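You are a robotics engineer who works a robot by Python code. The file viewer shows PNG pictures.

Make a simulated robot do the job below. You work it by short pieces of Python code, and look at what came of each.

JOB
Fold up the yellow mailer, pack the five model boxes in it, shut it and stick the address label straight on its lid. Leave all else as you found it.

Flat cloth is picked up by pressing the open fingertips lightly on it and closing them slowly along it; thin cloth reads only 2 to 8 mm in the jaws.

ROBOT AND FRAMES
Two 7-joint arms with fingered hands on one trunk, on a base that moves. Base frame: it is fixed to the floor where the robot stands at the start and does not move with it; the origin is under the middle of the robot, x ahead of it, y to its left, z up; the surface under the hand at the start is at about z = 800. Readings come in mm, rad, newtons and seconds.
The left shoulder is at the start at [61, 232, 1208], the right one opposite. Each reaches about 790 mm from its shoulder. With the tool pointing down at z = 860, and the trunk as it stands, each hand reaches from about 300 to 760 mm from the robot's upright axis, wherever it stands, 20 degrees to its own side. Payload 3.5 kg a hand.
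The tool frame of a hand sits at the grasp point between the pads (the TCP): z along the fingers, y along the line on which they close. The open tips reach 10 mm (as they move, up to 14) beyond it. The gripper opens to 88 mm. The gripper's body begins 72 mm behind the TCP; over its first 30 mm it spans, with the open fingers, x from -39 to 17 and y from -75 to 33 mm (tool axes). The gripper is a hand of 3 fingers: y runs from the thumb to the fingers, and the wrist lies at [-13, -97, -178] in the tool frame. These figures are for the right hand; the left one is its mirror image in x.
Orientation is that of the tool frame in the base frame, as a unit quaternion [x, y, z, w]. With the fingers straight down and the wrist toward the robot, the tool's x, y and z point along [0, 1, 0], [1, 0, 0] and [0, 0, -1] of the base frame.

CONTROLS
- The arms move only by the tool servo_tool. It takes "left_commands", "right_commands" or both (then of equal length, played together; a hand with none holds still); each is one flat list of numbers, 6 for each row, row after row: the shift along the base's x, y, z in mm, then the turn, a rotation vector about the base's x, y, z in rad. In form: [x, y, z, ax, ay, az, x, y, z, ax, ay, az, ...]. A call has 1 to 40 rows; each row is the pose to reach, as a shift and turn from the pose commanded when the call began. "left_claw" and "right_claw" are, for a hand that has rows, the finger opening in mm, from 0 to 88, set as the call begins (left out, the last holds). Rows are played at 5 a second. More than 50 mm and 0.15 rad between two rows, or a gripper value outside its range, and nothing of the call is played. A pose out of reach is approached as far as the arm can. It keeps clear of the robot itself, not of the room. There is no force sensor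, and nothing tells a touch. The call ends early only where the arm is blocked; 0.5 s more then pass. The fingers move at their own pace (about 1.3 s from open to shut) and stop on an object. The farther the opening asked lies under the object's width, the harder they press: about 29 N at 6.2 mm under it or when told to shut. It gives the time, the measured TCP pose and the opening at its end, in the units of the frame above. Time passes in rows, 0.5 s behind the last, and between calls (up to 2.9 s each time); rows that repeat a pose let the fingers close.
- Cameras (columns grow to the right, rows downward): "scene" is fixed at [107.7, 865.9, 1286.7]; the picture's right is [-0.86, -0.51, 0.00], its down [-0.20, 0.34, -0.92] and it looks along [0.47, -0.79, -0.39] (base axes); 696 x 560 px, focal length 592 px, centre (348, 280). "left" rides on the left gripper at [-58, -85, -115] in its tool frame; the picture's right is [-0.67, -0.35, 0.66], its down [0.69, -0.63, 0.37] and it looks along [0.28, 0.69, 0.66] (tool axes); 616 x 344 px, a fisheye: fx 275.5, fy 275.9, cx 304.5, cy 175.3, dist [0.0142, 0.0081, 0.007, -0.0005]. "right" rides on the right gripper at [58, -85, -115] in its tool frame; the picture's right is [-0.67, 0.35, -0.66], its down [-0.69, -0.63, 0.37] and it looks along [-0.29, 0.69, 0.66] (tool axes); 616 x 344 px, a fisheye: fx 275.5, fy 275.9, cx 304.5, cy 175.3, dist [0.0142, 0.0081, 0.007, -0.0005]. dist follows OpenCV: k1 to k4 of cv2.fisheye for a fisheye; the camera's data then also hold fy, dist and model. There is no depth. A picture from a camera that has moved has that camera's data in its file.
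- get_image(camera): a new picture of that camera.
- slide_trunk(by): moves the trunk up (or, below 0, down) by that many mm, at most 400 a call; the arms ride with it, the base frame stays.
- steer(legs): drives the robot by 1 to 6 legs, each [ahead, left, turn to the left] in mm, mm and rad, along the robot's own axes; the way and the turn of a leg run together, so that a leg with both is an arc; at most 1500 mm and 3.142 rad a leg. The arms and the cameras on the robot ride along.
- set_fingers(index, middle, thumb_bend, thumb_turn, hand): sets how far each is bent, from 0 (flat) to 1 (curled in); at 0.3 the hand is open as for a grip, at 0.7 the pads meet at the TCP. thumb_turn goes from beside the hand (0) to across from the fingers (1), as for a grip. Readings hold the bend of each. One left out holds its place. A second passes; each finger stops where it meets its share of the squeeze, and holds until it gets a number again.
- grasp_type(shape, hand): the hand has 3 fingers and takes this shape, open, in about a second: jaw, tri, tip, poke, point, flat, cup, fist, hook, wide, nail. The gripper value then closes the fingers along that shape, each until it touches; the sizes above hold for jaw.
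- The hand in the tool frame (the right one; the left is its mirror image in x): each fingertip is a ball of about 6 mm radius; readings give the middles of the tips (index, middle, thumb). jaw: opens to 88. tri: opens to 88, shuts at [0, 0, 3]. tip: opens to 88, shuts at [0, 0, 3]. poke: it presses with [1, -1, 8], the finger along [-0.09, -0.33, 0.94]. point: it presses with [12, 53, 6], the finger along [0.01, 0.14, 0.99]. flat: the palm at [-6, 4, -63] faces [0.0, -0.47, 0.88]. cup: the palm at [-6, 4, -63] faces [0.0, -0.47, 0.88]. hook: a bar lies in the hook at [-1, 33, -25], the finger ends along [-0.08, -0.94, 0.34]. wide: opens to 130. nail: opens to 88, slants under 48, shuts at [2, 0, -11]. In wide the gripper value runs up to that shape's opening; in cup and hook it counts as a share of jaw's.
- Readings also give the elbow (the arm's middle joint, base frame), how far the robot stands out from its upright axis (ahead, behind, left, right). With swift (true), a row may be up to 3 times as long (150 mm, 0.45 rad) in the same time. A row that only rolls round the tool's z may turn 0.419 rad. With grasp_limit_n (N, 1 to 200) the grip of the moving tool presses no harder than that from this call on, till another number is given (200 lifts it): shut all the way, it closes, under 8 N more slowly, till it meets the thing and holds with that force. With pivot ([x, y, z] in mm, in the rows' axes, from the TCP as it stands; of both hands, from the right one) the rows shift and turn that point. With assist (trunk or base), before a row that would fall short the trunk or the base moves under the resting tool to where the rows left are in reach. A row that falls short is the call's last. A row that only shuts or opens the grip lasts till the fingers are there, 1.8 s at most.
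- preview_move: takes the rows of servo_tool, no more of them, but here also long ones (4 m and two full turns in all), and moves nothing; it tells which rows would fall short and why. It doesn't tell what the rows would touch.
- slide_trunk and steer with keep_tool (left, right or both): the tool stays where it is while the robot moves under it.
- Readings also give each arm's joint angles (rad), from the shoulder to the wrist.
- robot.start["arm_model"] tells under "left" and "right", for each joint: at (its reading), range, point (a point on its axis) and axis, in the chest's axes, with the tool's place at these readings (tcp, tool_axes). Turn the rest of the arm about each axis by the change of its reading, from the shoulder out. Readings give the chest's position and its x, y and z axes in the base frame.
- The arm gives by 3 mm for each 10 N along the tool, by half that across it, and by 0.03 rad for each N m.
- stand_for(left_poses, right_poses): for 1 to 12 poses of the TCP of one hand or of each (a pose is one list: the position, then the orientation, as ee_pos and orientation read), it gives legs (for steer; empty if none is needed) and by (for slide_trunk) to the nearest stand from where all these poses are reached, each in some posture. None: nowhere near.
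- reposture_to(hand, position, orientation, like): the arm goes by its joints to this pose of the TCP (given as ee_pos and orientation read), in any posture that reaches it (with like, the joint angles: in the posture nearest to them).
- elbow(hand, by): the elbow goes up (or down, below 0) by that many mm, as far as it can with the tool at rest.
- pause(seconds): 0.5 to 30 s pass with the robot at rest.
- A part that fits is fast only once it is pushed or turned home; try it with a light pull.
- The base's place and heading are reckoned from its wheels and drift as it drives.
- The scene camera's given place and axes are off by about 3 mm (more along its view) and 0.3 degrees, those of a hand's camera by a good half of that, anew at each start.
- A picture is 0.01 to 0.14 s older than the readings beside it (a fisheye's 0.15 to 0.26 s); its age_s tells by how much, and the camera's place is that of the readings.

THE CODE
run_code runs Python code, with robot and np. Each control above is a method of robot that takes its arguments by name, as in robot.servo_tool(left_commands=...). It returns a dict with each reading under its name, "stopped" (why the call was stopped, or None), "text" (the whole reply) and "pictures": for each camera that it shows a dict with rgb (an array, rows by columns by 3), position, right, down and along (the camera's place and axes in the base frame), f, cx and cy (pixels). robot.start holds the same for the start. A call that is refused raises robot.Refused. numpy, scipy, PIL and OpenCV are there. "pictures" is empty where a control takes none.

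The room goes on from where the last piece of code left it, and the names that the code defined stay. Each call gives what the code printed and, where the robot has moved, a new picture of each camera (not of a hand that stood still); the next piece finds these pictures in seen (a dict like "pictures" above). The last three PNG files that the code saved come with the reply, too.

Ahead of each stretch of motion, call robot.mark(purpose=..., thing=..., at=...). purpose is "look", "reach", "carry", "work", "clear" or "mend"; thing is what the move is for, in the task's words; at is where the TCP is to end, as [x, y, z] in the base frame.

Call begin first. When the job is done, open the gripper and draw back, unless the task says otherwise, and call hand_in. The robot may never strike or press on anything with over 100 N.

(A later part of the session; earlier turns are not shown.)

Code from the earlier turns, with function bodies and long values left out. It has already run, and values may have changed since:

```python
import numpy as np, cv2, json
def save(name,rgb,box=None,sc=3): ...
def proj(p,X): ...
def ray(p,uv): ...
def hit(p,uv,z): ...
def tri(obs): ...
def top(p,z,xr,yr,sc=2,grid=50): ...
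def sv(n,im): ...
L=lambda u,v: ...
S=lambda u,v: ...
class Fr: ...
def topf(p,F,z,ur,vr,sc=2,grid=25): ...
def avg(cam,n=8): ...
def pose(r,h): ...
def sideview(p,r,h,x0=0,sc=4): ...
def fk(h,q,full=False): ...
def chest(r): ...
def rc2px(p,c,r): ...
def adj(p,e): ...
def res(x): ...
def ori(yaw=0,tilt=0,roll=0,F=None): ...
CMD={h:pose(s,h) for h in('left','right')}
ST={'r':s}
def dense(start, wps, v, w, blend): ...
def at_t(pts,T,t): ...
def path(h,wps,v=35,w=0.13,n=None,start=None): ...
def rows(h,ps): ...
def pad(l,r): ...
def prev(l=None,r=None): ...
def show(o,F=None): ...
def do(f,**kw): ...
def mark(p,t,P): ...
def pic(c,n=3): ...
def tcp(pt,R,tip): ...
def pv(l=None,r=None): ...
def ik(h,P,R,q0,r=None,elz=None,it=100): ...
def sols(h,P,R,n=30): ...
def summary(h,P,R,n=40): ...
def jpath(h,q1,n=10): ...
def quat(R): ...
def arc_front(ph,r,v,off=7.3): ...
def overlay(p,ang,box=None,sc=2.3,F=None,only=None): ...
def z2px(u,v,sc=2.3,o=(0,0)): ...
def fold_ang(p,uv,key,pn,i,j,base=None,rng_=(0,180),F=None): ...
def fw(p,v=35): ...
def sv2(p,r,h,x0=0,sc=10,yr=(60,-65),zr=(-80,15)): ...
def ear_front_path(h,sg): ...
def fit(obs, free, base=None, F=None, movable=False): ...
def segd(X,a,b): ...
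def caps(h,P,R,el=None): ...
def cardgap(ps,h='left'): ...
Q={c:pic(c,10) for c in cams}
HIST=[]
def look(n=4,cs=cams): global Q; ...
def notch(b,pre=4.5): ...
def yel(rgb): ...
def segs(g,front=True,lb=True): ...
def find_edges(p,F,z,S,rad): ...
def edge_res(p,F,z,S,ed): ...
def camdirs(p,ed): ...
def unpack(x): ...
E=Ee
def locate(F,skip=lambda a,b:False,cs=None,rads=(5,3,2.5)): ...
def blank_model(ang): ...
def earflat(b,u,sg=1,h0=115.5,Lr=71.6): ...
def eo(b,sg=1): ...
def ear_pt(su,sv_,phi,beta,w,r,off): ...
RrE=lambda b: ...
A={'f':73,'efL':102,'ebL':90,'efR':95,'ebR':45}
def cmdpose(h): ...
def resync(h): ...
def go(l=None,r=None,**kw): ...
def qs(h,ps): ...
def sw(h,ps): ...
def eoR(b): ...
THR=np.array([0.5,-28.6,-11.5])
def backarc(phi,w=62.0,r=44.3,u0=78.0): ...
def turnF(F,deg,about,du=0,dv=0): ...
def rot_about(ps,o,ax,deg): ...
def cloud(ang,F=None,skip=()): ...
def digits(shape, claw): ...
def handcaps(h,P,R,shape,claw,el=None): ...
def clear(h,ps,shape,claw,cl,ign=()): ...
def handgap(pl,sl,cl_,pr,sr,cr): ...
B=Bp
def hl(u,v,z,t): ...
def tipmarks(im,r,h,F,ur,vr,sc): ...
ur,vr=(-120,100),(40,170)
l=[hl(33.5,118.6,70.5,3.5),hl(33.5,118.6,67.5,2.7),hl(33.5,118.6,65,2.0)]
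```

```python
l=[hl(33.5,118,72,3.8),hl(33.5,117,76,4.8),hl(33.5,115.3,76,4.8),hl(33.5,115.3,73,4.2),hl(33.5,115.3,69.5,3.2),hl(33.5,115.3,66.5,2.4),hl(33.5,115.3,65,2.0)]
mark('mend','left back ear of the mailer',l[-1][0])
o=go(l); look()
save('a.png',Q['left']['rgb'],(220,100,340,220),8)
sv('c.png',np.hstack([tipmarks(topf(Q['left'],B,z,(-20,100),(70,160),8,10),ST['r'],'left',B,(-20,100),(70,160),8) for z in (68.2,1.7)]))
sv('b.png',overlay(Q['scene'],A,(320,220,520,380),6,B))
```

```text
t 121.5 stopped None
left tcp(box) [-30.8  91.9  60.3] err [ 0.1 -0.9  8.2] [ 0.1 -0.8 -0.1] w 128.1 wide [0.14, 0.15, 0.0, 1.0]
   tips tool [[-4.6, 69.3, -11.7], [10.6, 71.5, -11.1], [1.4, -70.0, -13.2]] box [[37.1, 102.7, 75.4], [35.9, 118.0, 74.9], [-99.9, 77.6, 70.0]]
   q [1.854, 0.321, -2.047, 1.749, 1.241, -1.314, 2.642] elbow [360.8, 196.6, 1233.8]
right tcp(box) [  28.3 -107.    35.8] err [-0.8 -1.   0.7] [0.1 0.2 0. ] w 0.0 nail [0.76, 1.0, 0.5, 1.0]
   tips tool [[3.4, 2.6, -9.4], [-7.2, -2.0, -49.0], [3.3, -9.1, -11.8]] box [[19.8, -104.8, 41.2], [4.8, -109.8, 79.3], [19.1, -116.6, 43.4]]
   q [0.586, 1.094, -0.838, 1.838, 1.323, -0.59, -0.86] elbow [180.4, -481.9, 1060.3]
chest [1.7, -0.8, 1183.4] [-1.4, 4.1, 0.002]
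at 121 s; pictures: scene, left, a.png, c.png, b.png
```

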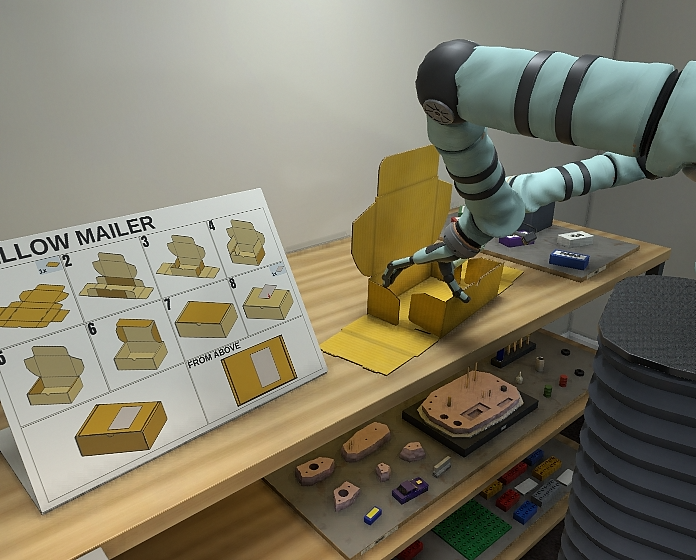

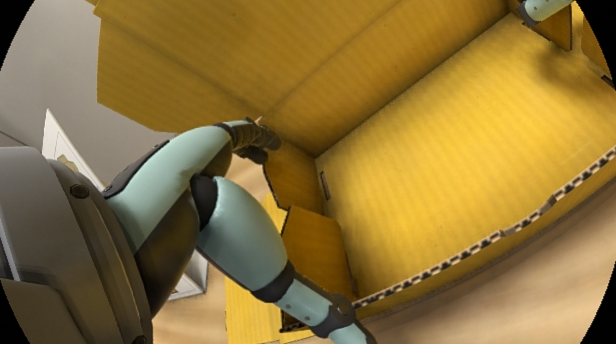

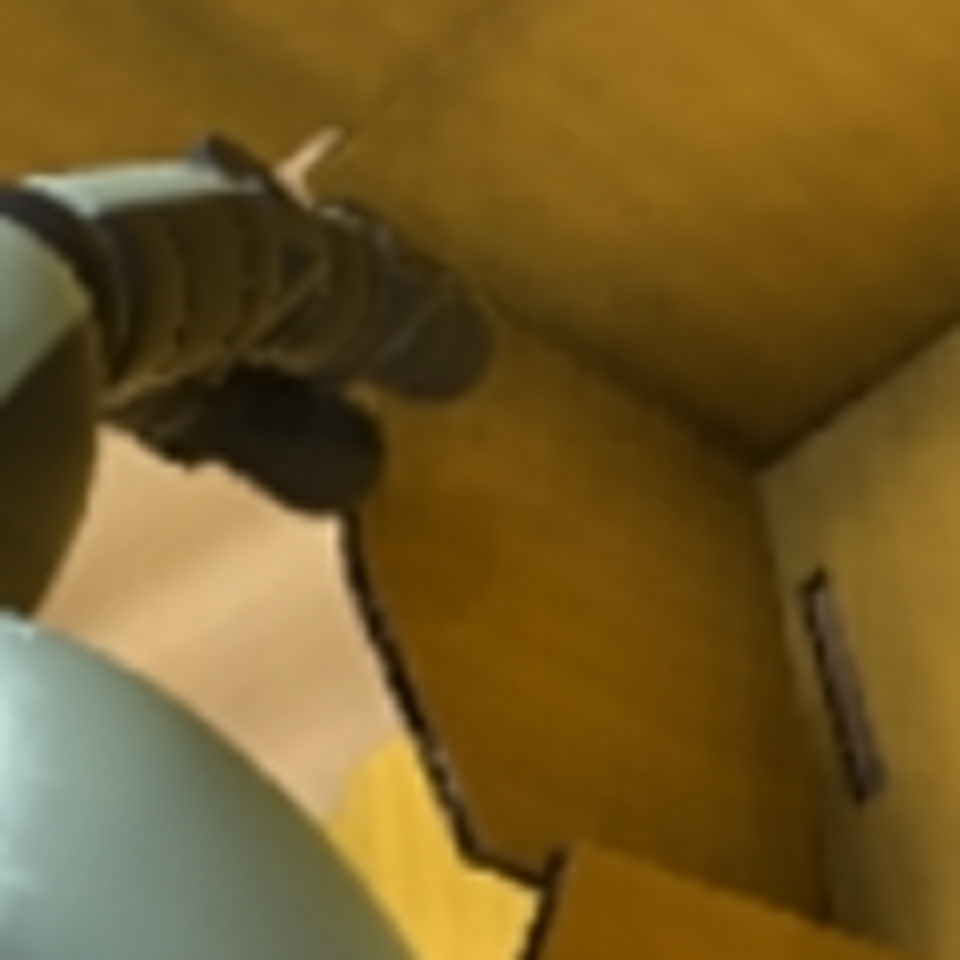

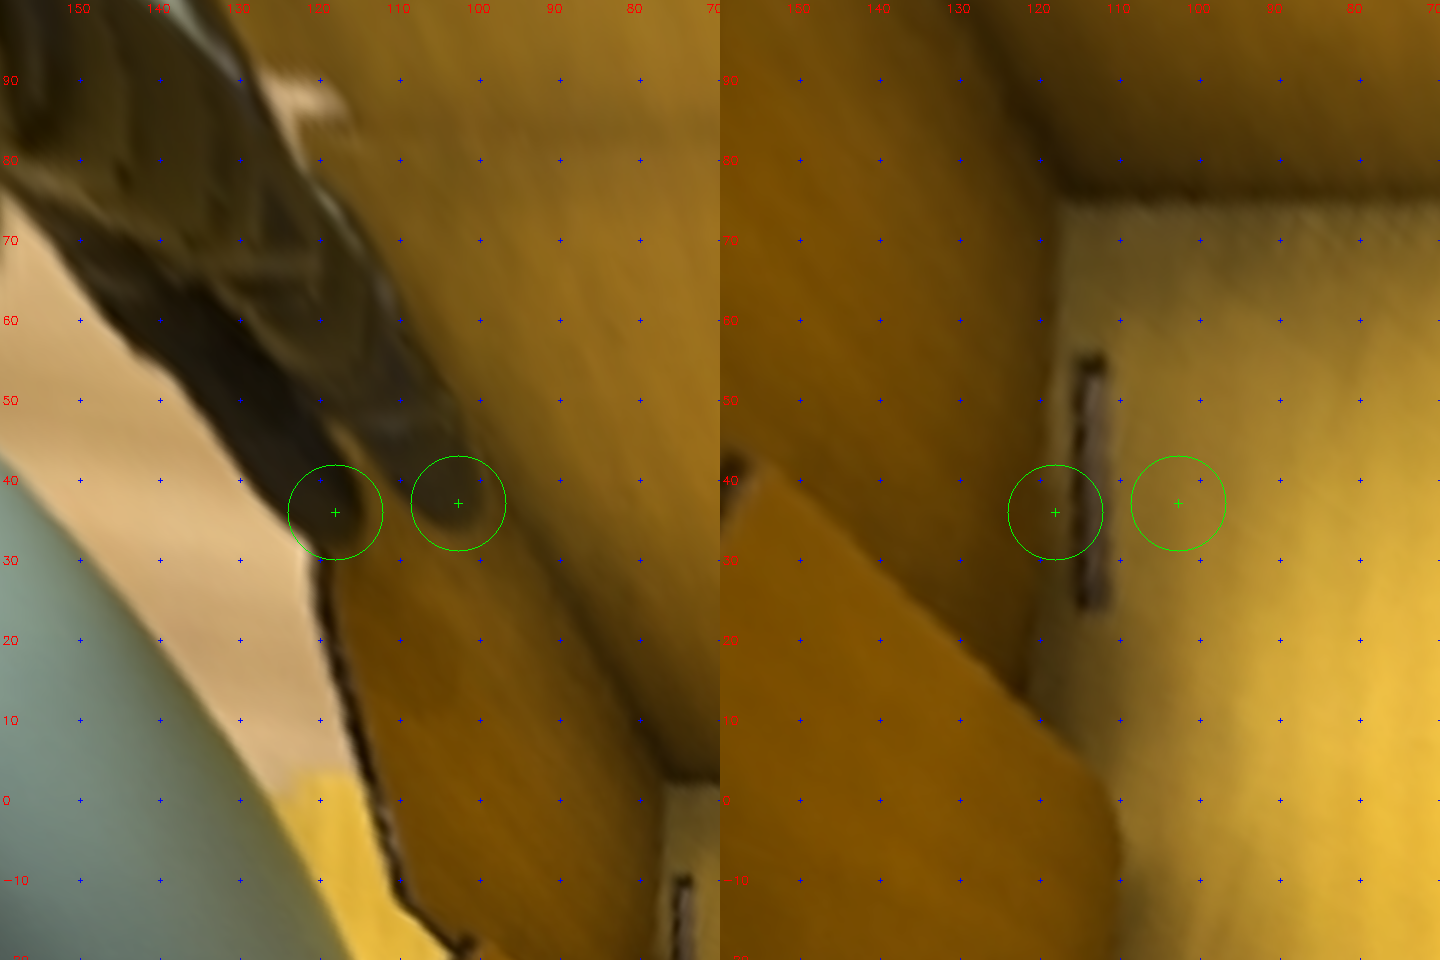

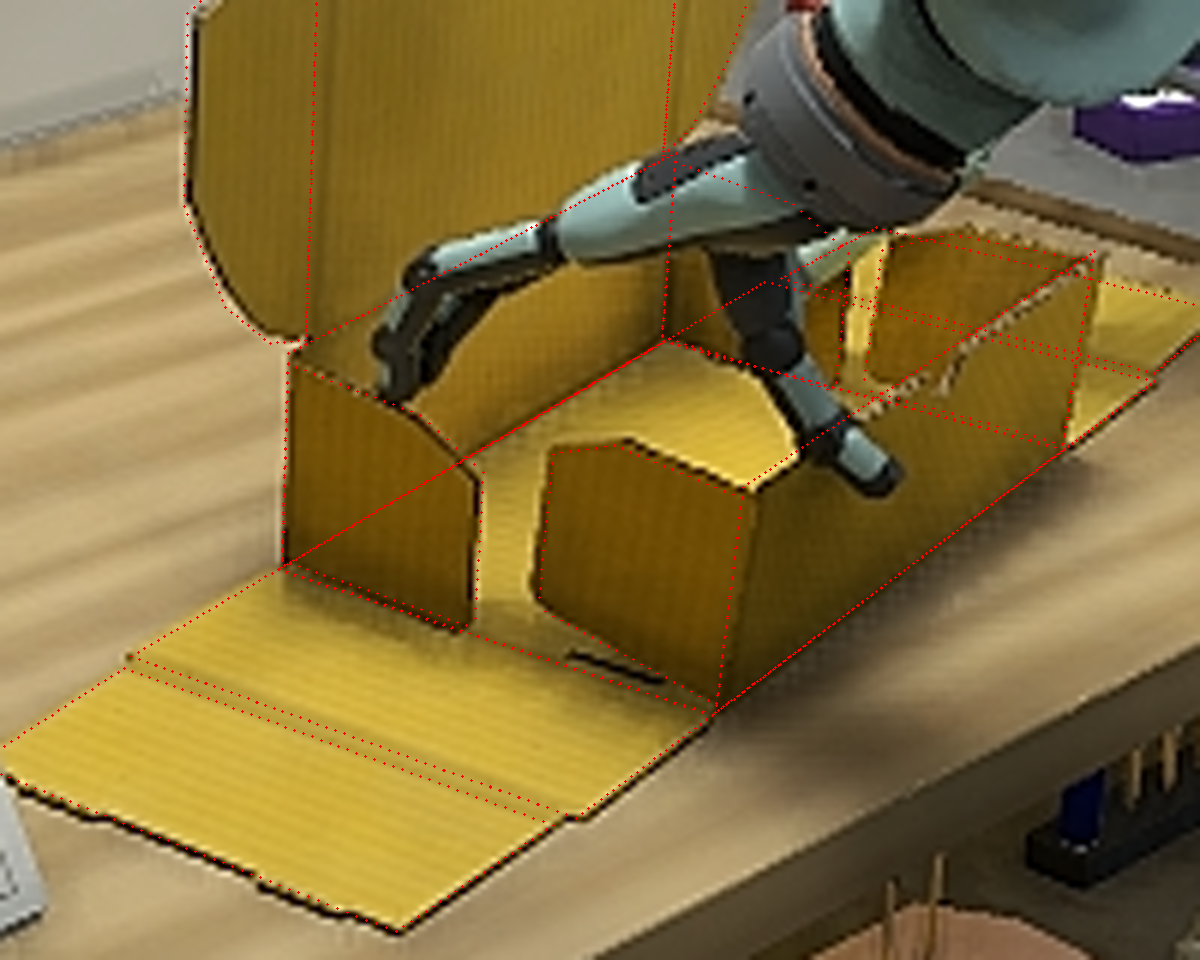

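```python
A.update(f=87,b=91,ebR=93,efR=95,ebL=88)
cl=cloud(A)
P0,R0_=CMD['right']; Rs=ori(75,8,0)
pre=tcp(B.w(12,-268.8-13,15),Rs,THR)
ax=-R0_[:,2]
r1=[(P0,R0_)]*2+[(P0+ax*4+[0,0,2],R0_)]
wp=[(P0+ax*18+[0,0,16],R0_,14),(B.w(8,-128,86),ori(88,2,-30),22),(B.w(14,-190,70),ori(82,5,-14)),(pre[0]+[0,0,14]+B.R[:,1]*4,ori(76,8,-2)),(pre[0],pre[1],10)]
r1+=path('right',wp,v=30,w=0.12,start=r1[-1])
print(len(r1),clear('right',r1,'nail',44,cl)); print(pv(r=r1),sw('right',r1))
```

```text
13 [(3, 'md1', 'ebR'), (3, 'md1', 'ebR'), (8, 'md1', 'ebR'), (15, 'th1', 'ebR'), (20, 'th1', 'ebR'), (27, 'ix1', 'efR'), (27, 'ix1', 'efR'), (30, 'ix1', 'ebR'), (37, 'ix2', 'ebR'), (46, 'ix2', 'ebR'), (30, 'th1', 'iR'), (17, 'th1', 'iR'), (11, 'th1', 'iR')]
every row is in reach [408. 408. 404. 394. 384. 377. 386. 407. 431. 456. 483. 501. 509.]
at 121 s; pictures: scene
```

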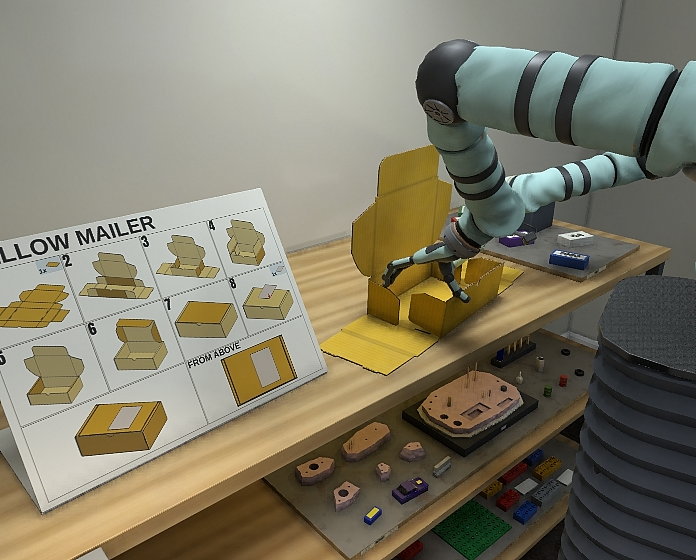

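```python
r1=[(P0,R0_)]+r1
mark('reach','right side flap of the mailer',r1[-1][0])
o=go(r=r1,rc=44); look()
ur,vr=(-110,110),(-330,-90)
sv('a.png',tipmarks(topf(Q['right'],B,1.7,ur,vr,4,10),ST['r'],'right',B,ur,vr,4))
sv('b.png',overlay(Q['left'],A,None,2.2))
```

```text
t 125.9 stopped None
left tcp(box) [-30.   91.6  60.2] err [ 0.9 -1.2  8.1] [ 0.3 -1.1 -0.1] w 127.0 wide [0.14, 0.16, 0.0, 1.0]
   tips tool [[-4.6, 69.3, -11.7], [8.7, 70.1, -10.8], [0.6, -70.4, -11.9]] box [[37.9, 102.4, 75.7], [35.8, 115.5, 74.9], [-99.3, 76.4, 68.2]]
   q [1.855, 0.321, -2.047, 1.747, 1.241, -1.319, 2.646] elbow [361.1, 192.6, 1232.6]
right tcp(box) [  21.  -254.4    7.1] err [ 0.7 -1.4 -0.5] [ 0.3 -0.2  0.4] w 44.3 nail [0.57, 0.93, 0.38, 1.0]
   tips tool [[0.7, 27.8, -11.0], [-6.9, -3.2, -38.7], [0.9, -29.3, -11.8]] box [[26.8, -229.2, 22.0], [25.3, -264.6, 44.9], [12.3, -283.9, 14.5]]
   q [0.557, 1.159, -0.719, 1.295, 2.435, -1.121, -1.134] elbow [172.4, -494.7, 1070.2]
chest [2.0, -1.3, 1183.3] [-1.4, 4.1, 0.002]
at 126 s; pictures: scene, right, a.png, b.png
```

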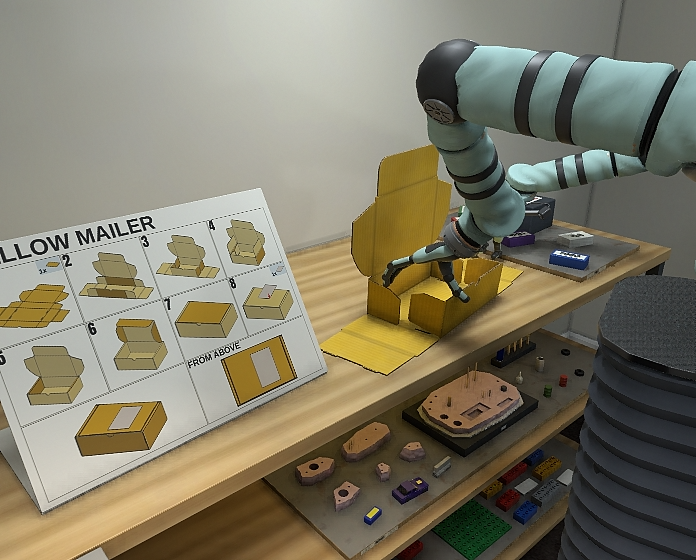

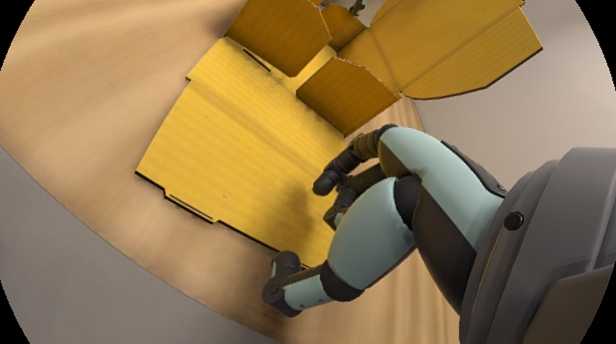

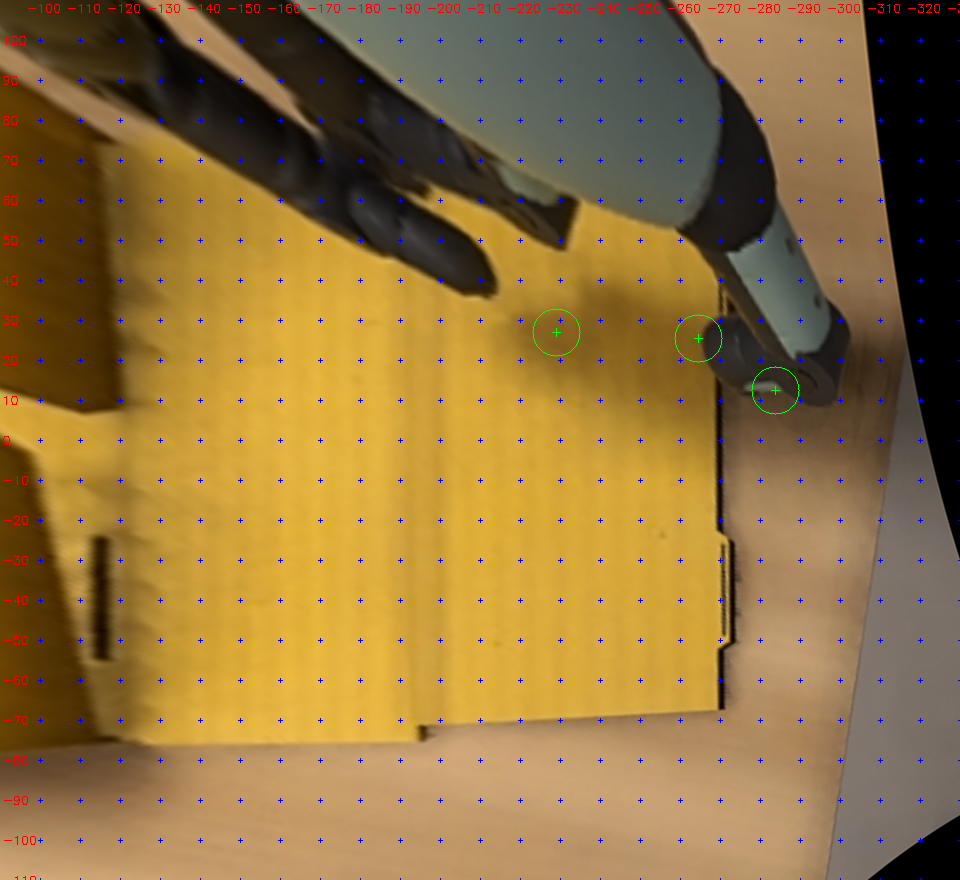

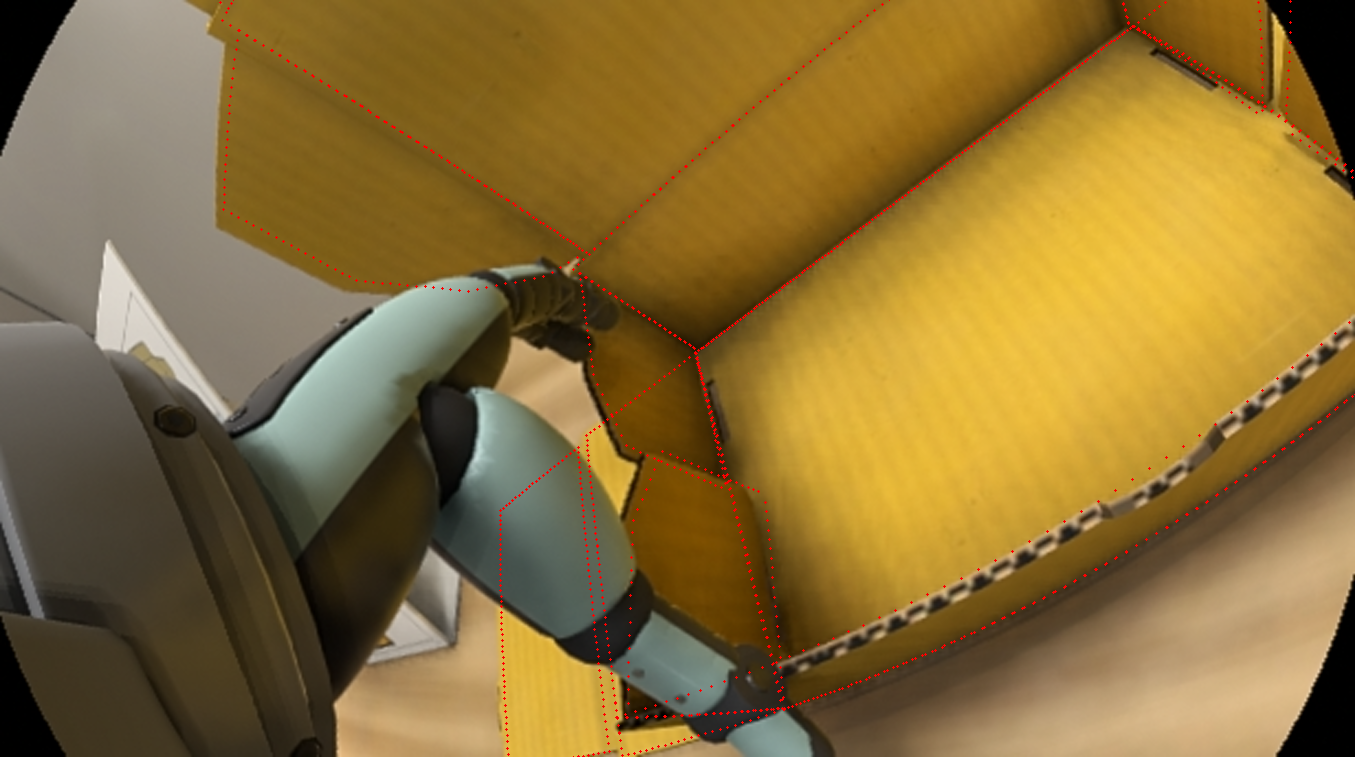

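```python
NT=THR+np.array([0,4.9,6.5]); cR=B.R@[-0.5,1.2,0.3]
def chain(phi,th,d,off=0.,sg=-1,u=12,F=None):
    # point d mm along the inner wall from its hinge, off mm out from the middle of the board on its outer face
    F=F or B; a=np.radians([phi,phi+th/2,phi+th]); e=np.stack([np.cos(a),np.sin(a)],1)
    p=np.array([117.5,0.85])+73.5*e[0]+7*e[1]+d*e[2]+off*np.array([e[2][1],-e[2][0]])
    return F.w(u,sg*p[0],p[1])
def nl(th,pre,t,yaw=75,phi=0,off=None,dz=0):
    P,R=tcp(chain(phi,th,71.0-pre,0.5 if off is None else off),ori(yaw,t,0),NT); return (P+cR+[0,0,dz],R)
r=[nl(0,-5,8,dz=3),nl(0,-3.5,8,dz=-1.8),nl(0,-0.5,8,dz=-2),nl(0,2,8,dz=-2),nl(0,3,8,dz=-2),nl(1.5,3.8,8),nl(5,4.6,8),nl(11,5,8),nl(19,5.2,8),nl(28,5.5,8)]
print([np.round(B.l(P+R@THR),1) for P,R in r]); print(pv(r=r))
mark('work','right side flap of the mailer',r[-1][0])
o=go(r=r); look()
A.update(pR=14,iR=14)
sv('a.png',overlay(Q['right'],A,(60,0,420,344),3.2)); sv('b.png',overlay(Q['scene'],A,(320,220,560,380),5))
```

```text
[array([  10. , -278.4,    9.4]), array([  10. , -276.9,    4.6]), array([  10. , -273.9,    4.4]), array([  10. , -271.4,    4.4]), array([  10. , -270.4,    4.4]), array([  10. , -269.6,    8.3]), array([  10. , -268.5,   12.5]), array([  10. , -267.2,   19.7]), array([  10. , -264.6,   29. ]), array([  10. , -260.2,   38.9])]
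every row is in reach
t 128.4 stopped None
left tcp(box) [-29.9  91.5  60. ] err [ 1.  -1.3  7.9] [ 0.3 -1.  -0.1] w 127.1 wide [0.14, 0.16, 0.0, 1.0]
   tips tool [[-4.6, 69.3, -11.7], [9.6, 69.6, -11.6], [0.6, -70.4, -11.9]] box [[38.0, 102.3, 75.3], [35.2, 116.2, 75.3], [-99.1, 76.3, 68.2]]
   q [1.854, 0.325, -2.047, 1.749, 1.239, -1.316, 2.642] elbow [359.0, 193.7, 1236.1]
right tcp(box) [  18.1 -235.3   32.8] err [-0.1 -3.9  1.3] [-0.1 -0.2  0.5] w 46.7 nail [0.57, 0.93, 0.38, 1.0]
   tips tool [[0.7, 27.8, -11.0], [-6.9, -3.2, -38.7], [-0.5, -29.7, -11.3]] box [[23.9, -210.0, 47.6], [22.5, -245.3, 70.7], [10.8, -265.4, 39.9]]
   q [0.572, 1.206, -0.724, 1.421, 2.381, -1.075, -1.026] elbow [167.9, -500.7, 1083.7]
chest [0.6, -3.3, 1183.6] [-1.4, 4.1, 0.002]
at 128 s; pictures: scene, right, a.png, b.png
```

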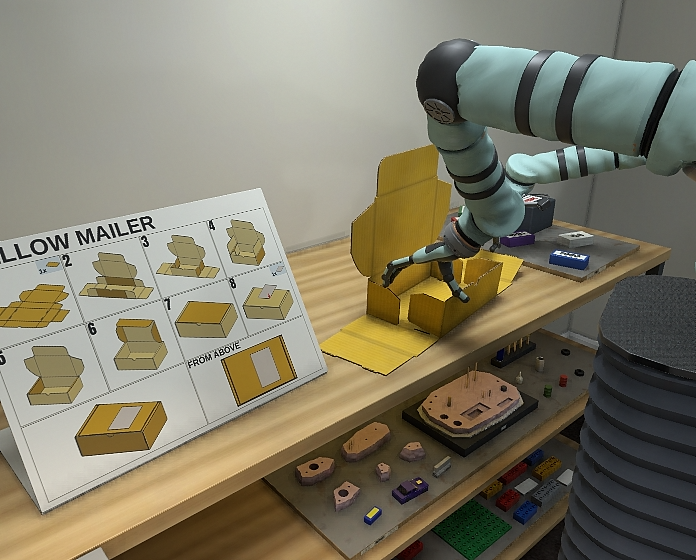

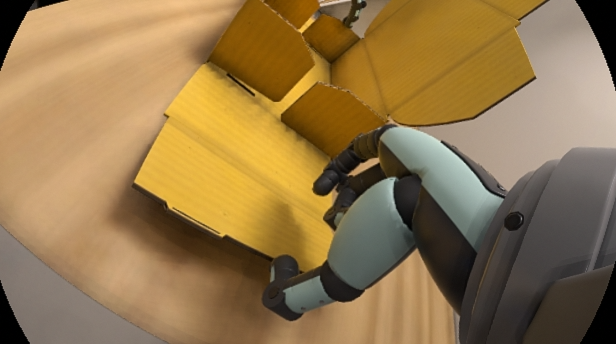

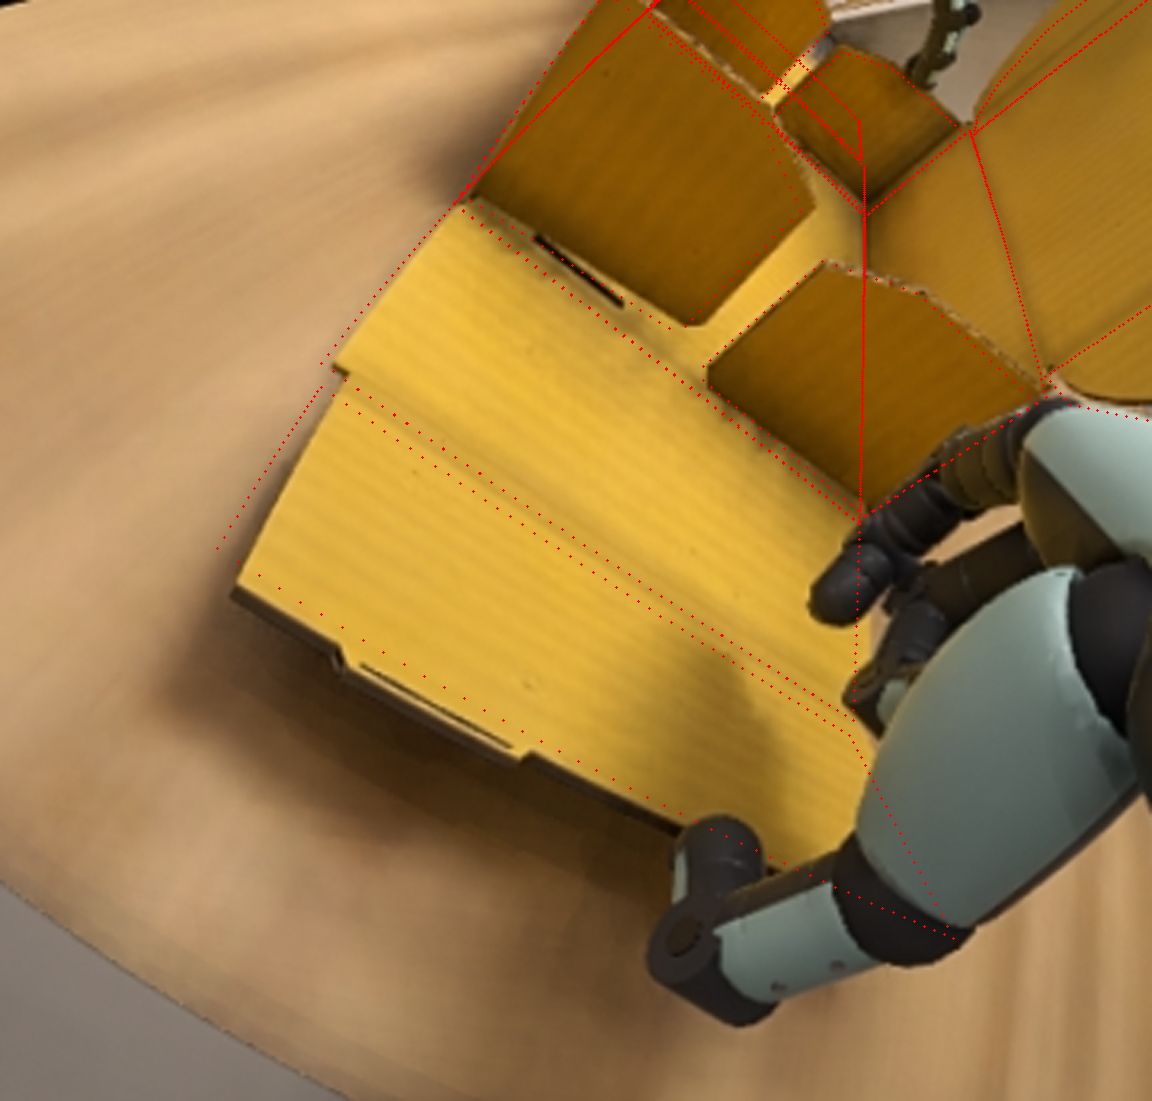

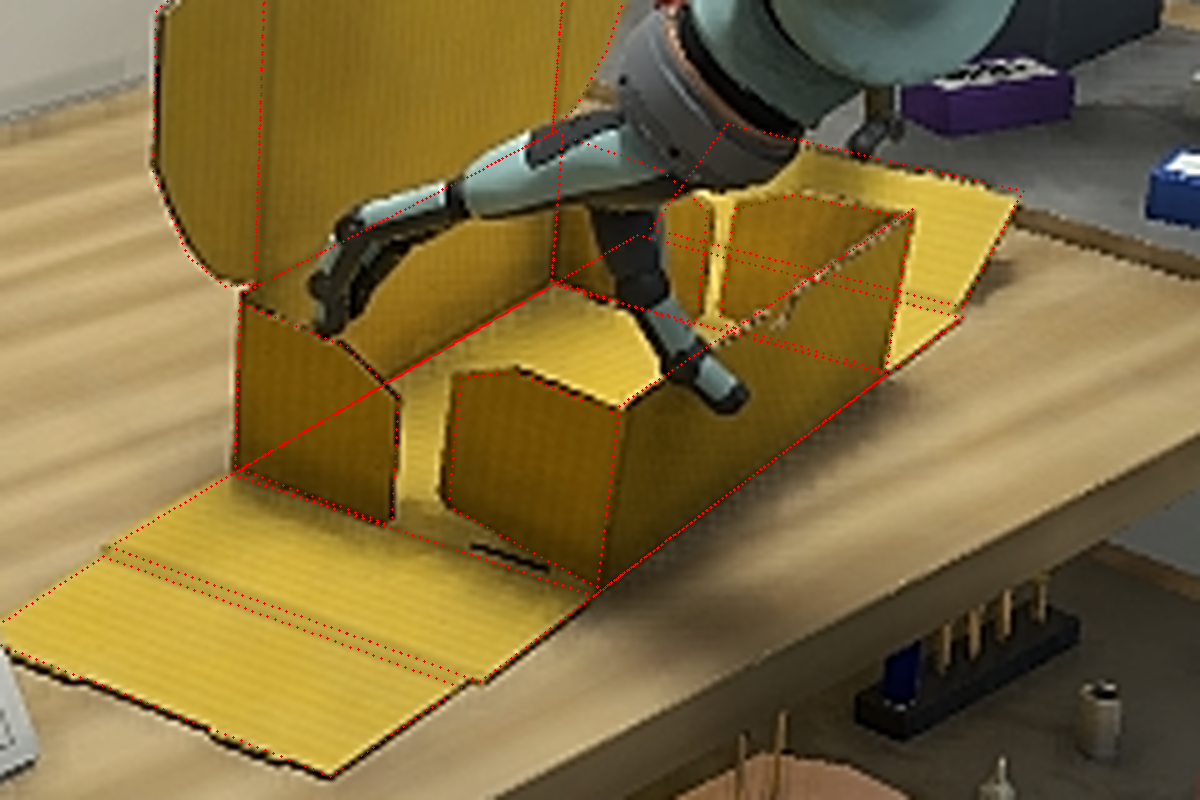

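```python
r=[nl(a,b,c,d) for a,b,c,d in zip([36,45,54,63,72,81,90,98,105],[5.6,5.8,6,6.6,7.5,9,10.5,12,13],[8,9,11,14,18,23,28,32,35],[75,76,77,79,80,82,83,84,85])]
print(pv(r=r), sw('right',r))
mark('work','right side flap of the mailer',r[-1][0])
o=go(r=r); look()
A.update(pR=52,iR=53)
sv('a.png',overlay(Q['right'],A,(60,0,420,344),3.2)); sv('b.png',overlay(Q['scene'],A,(320,220,560,380),5))
```

```text
every row is in reach [484. 481. 479. 481. 483. 490. 496. 502. 508.]
t 130.6 stopped None
left tcp(box) [-29.8  92.   60. ] err [ 1.1 -0.8  7.9] [ 0.3 -1.  -0.1] w 127.3 wide [0.14, 0.16, 0.0, 1.0]
   tips tool [[-4.6, 69.3, -11.7], [8.8, 69.9, -10.8], [0.6, -70.4, -11.9]] box [[38.1, 102.8, 75.3], [35.7, 116.0, 74.5], [-99.1, 76.8, 68.2]]
   q [1.852, 0.321, -2.047, 1.745, 1.237, -1.318, 2.644] elbow [361.4, 193.2, 1233.2]
right tcp(box) [  14.1 -156.8   72.3] err [ 0.2  0.6 -0.1] [ 0.2 -0.2 -0.1] w 44.0 nail [0.57, 0.93, 0.38, 1.0]
   tips tool [[0.7, 27.8, -11.0], [-6.9, -3.2, -38.7], [1.5, -28.0, -11.2]] box [[14.8, -140.4, 97.3], [18.7, -182.2, 102.1], [10.1, -185.9, 65.3]]
   q [0.471, 0.923, -0.394, 1.292, 2.688, -1.414, -1.19] elbow [171.5, -465.6, 1017.8]
chest [1.0, -1.3, 1184.0] [-1.4, 4.1, 0.002]
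at 131 s; pictures: scene, right, a.png, b.png
```

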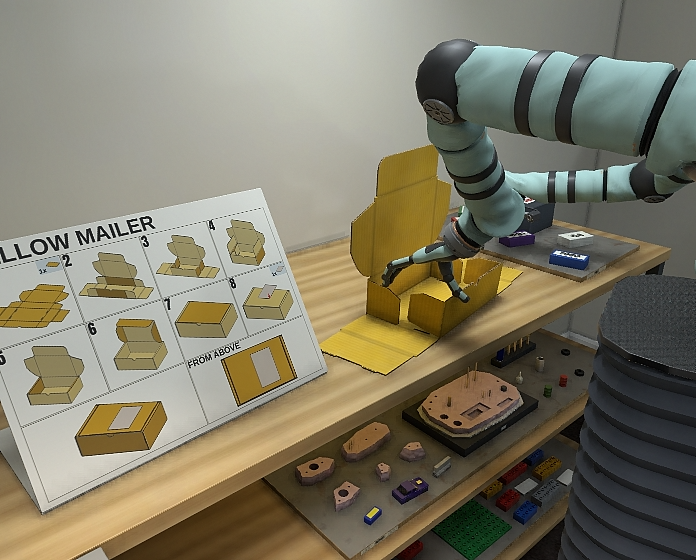

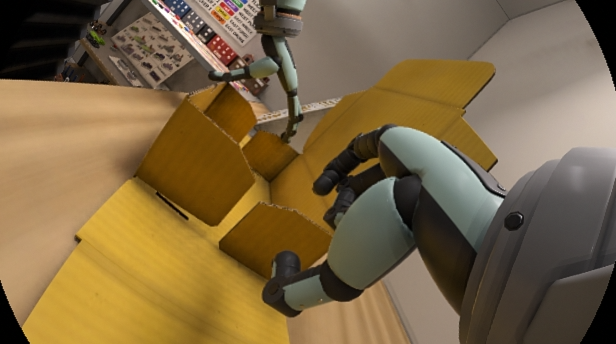

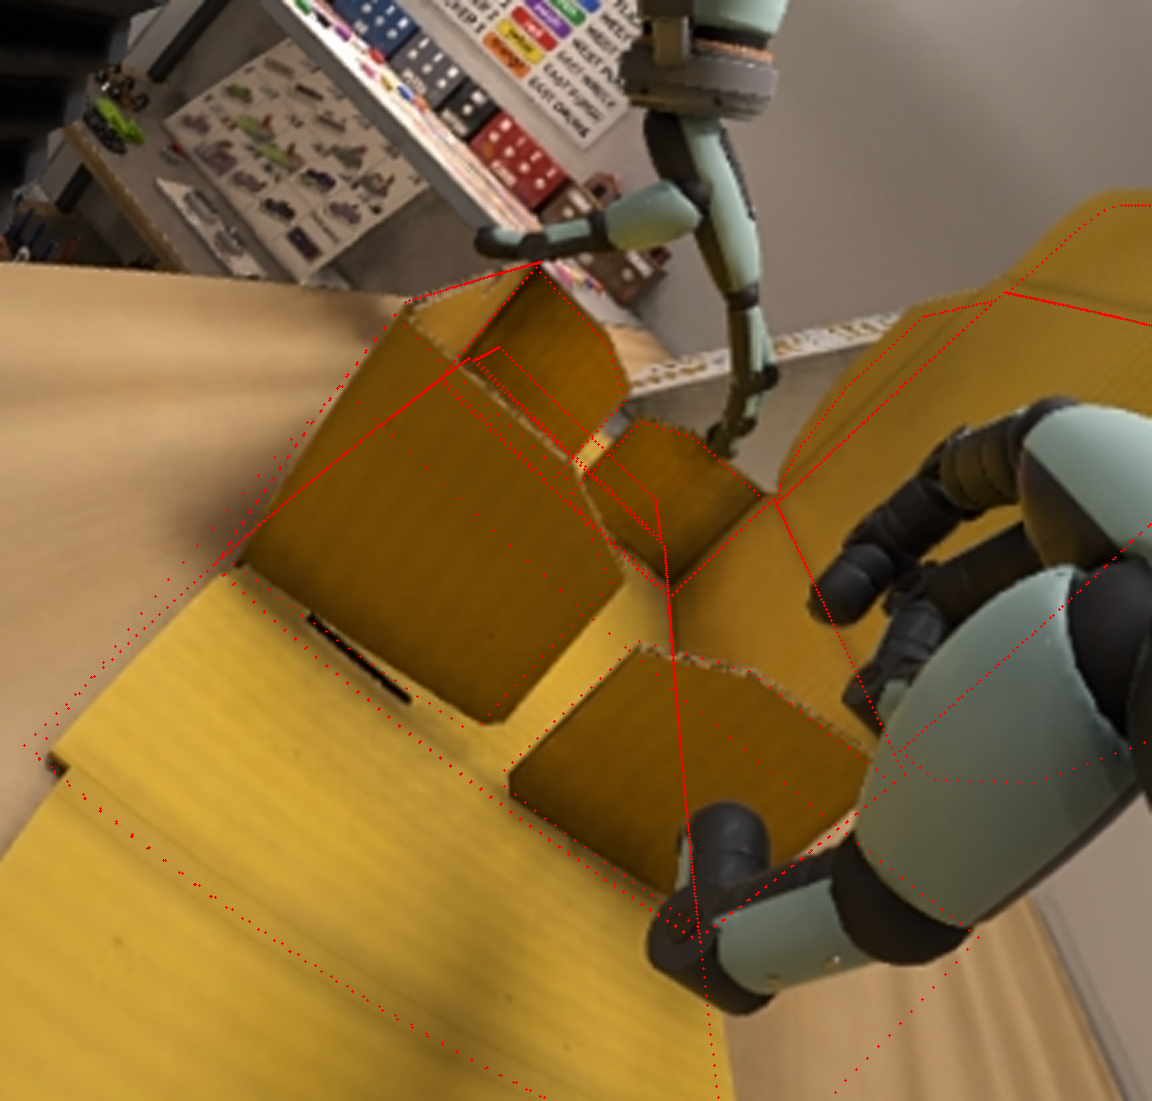

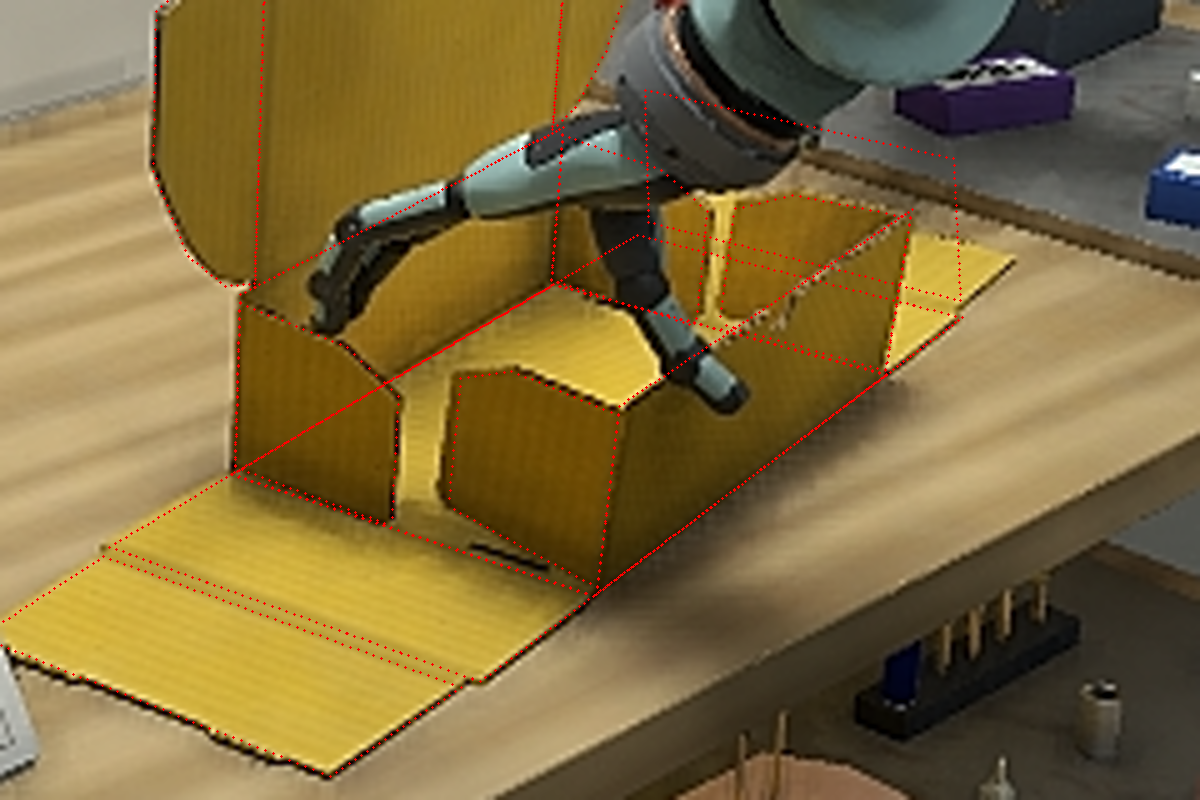

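```python
for i,(r_,raw) in enumerate(HIST):
    s=[]
    for h in('left','right'):
        P,R=pose(r_,h); s.append((r_[h+'_shape'],np.round(P+R@np.array(r_[h+'_fingertips'][2])-[0,0,800],1).tolist(),r_[h+'_fingertips'][2]))
    print(i,r_['clock'],s)
r_,raw=HIST[-2]; p=adj(raw['right'],E['right'])
save('a.png',p['rgb'],(230,220,350,330),9)
```

```text
0 49.6 [('nail', [597.6, 52.2, 27.3], [0.0, -28.6, -11.5]), ('jaw', [496.0, -219.9, 10.4], [0.6, -41.0, 1.7])]
1 51.1 [('nail', [597.7, 52.9, 8.8], [0.0, -28.6, -11.5]), ('jaw', [495.9, -219.9, 10.4], [0.6, -41.0, 1.7])]
2 53.0 [('nail', [598.5, 57.6, 5.8], [1.9, -30.2, -10.8]), ('jaw', [495.7, -222.4, 9.8], [0.5, -43.7, 2.0])]
3 54.5 [('nail', [597.6, 50.4, 31.9], [-0.2, -27.8, -12.5]), ('jaw', [495.9, -222.6, 9.8], [0.5, -43.7, 2.0])]
4 58.5 [('nail', [596.8, -81.5, 21.5], [-0.2, -27.8, -12.5]), ('jaw', [496.8, -221.5, 9.7], [-0.3, -41.9, 2.2])]
5 58.5 [('nail', [596.8, -81.5, 21.5], [-0.2, -27.8, -12.5]), ('jaw', [496.8, -221.5, 9.7], [-0.3, -41.9, 2.2])]
6 62.6 [('nail', [596.8, 33.5, 55.5], [-0.2, -27.8, -12.5]), ('jaw', [496.0, -222.2, 10.2], [0.3, -43.2, 1.6])]
7 64.8 [('nail', [594.5, -47.1, 58.8], [-0.2, -28.4, -10.9]), ('jaw', [496.7, -221.5, 9.7], [-0.1, -42.0, 2.2])]
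8 68.7 [('nail', [533.3, -29.4, 135.0], [-0.2, -28.4, -10.9]), ('jaw', [496.6, -221.7, 10.5], [-0.2, -42.3, 1.4])]
9 77.9 [('wide', [507.9, -57.9, 5.8], [0.1, -62.9, -5.7]), ('jaw', [366.8, -211.5, 33.7], [-1.0, -37.0, 1.2])]
10 81.2 [('wide', [507.8, -57.9, 5.8], [0.1, -62.9, -5.7]), ('jaw', [400.3, -198.2, 43.5], [0.2, -6.1, 0.6])]
11 84.4 [('wide', [508.1, -58.0, 7.1], [0.2, -62.8, -7.3]), ('jaw', [471.4, -348.9, 94.8], [-0.4, -37.1, 2.4])]
12 87.8 [('wide', [508.2, -57.9, 7.1], [0.2, -62.8, -7.3]), ('nail', [585.2, -336.9, 12.9], [1.3, -29.7, -10.8])]
13 88.8 [('wide', [508.3, -57.8, 7.0], [0.2, -62.8, -7.3]), ('nail', [585.7, -333.7, 7.7], [1.3, -29.7, -10.8])]
14 92.7 [('wide', [508.3, -56.2, 6.0], [0.2, -64.1, -6.4]), ('nail', [585.8, -306.5, 53.6], [0.4, -28.4, -11.6])]
15 94.7 [('wide', [507.5, -56.2, 5.9], [0.2, -64.1, -6.4]), ('nail', [585.8, -328.5, 6.3], [-0.5, -28.7, -11.3])]
16 96.8 [('wide', [507.4, -54.9, 6.1], [0.2, -64.1, -6.4]), ('nail', [584.6, -306.8, 56.0], [0.6, -27.6, -12.3])]
17 102.4 [('wide', [506.1, -55.2, 7.2], [-1.2, -63.9, -7.4]), ('nail', [611.4, -276.4, 62.1], [-0.5, -29.0, -10.3])]
18 102.4 [('wide', [506.1, -55.2, 7.2], [-1.2, -63.9, -7.4]), ('nail', [611.4, -276.4, 62.1], [-0.5, -29.0, -10.3])]
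19 104.7 [('wide', [506.2, -55.2, 7.2], [-1.2, -63.9, -7.4]), ('nail', [613.8, -264.5, 63.6], [2.1, -10.2, -11.9])]
20 108.1 [('wide', [504.9, -54.8, 6.1], [-0.1, -63.1, -6.3]), ('nail', [502.3, -252.9, 60.4], [2.7, -8.5, -13.3])]
21 110.4 [('wide', [508.1, -40.6, 6.2], [-1.5, -63.2, -5.3]), ('nail', [488.5, -236.9, 43.8], [3.3, -9.1, -11.8])]
22 114.7 [('wide', [368.5, -19.3, 83.1], [0.4, -70.4, -11.2]), ('nail', [490.1, -228.5, 43.3], [3.3, -9.1, -11.8])]
23 116.6 [('wide', [397.1, -18.8, 66.6], [0.4, -70.4, -11.2]), ('nail', [490.1, -228.3, 43.4], [3.3, -9.1, -11.8])]
24 117.7 [('wide', [394.9, -18.3, 68.0], [-0.2, -71.5, -13.2]), ('nail', [489.9, -228.4, 43.4], [3.3, -9.1, -11.8])]
25 119.7 [('wide', [395.7, -18.8, 68.3], [-0.2, -71.5, -13.2]), ('nail', [489.9, -228.3, 43.4], [3.3, -9.1, -11.8])]
26 121.5 [('wide', [396.6, -20.6, 70.0], [1.4, -70.0, -13.2]), ('nail', [489.9, -228.3, 43.4], [3.3, -9.1, -11.8])]
27 125.9 [('wide', [397.1, -21.8, 68.2], [0.6, -70.4, -11.9]), ('nail', [461.8, -393.4, 14.5], [0.9, -29.3, -11.8])]
28 128.4 [('wide', [397.2, -21.9, 68.2], [0.6, -70.4, -11.9]), ('nail', [462.6, -374.9, 39.9], [-0.5, -29.7, -11.3])]
29 130.6 [('wide', [397.3, -21.4, 68.2], [0.6, -70.4, -11.9]), ('nail', [472.0, -295.9, 65.3], [1.5, -28.0, -11.2])]
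at 131 s; pictures: a.png
```

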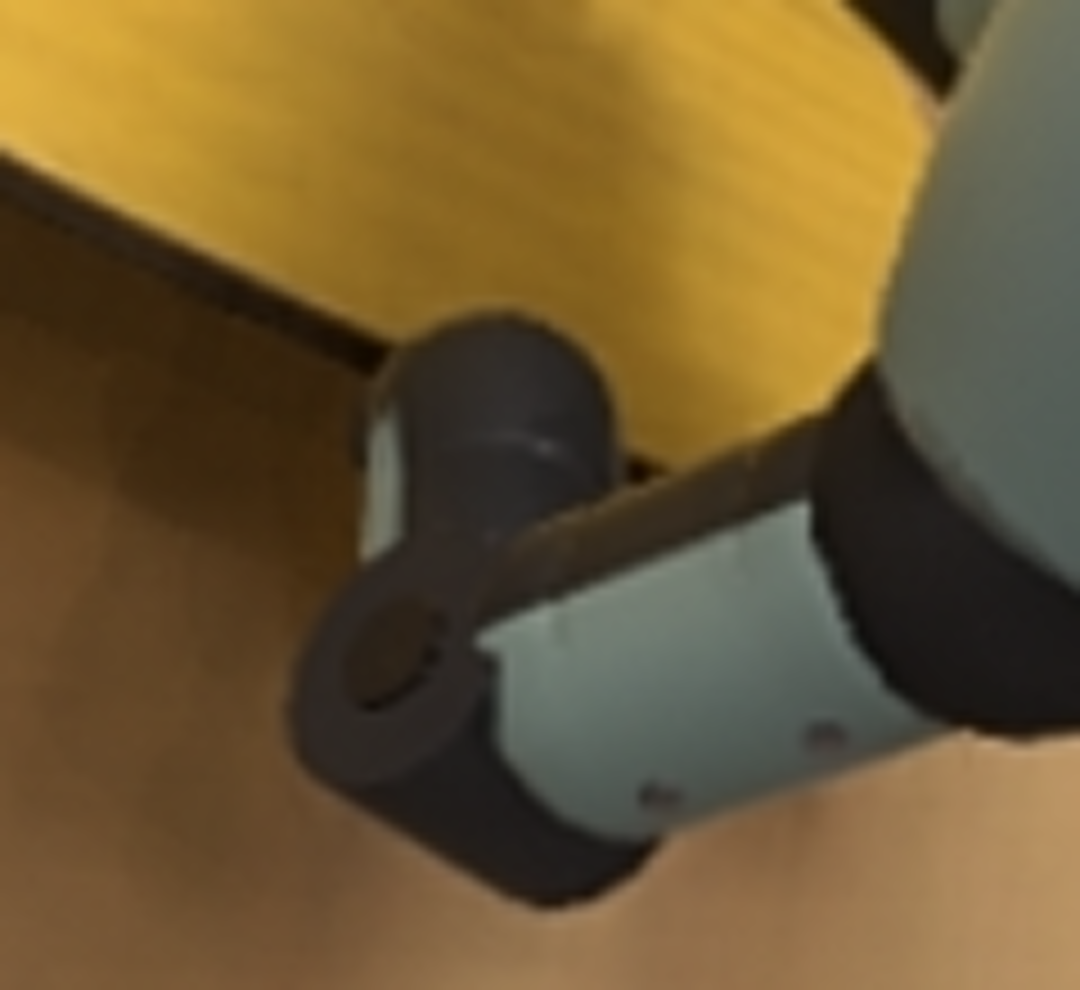

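```python
def crop(i,c,box,sc):
    a=HIST[i][1][c]['rgb'][box[1]:box[3],box[0]:box[2]]; a=cv2.resize(np.ascontiguousarray(a),None,fx=sc,fy=sc,interpolation=cv2.INTER_CUBIC); a=(255*(a/255.)**0.65).astype(np.uint8); cv2.putText(a,str(i),(5,25),0,0.8,(255,0,0),2); return a
sv('a.png',np.vstack([np.hstack([crop(i,'left',(250,200,400,340),3.4) for i in (2,3,4)]),np.hstack([crop(i,'left',(250,200,400,340),3.4) for i in (6,7,8)])]))
sv('b.png',np.vstack([np.hstack([crop(i,'right',(210,200,360,340),3.4) for i in (13,14,15)]),np.hstack([crop(i,'right',(210,200,360,340),3.4) for i in (16,28,29)])]))
```

```text
at 131 s; pictures: a.png, b.png
```

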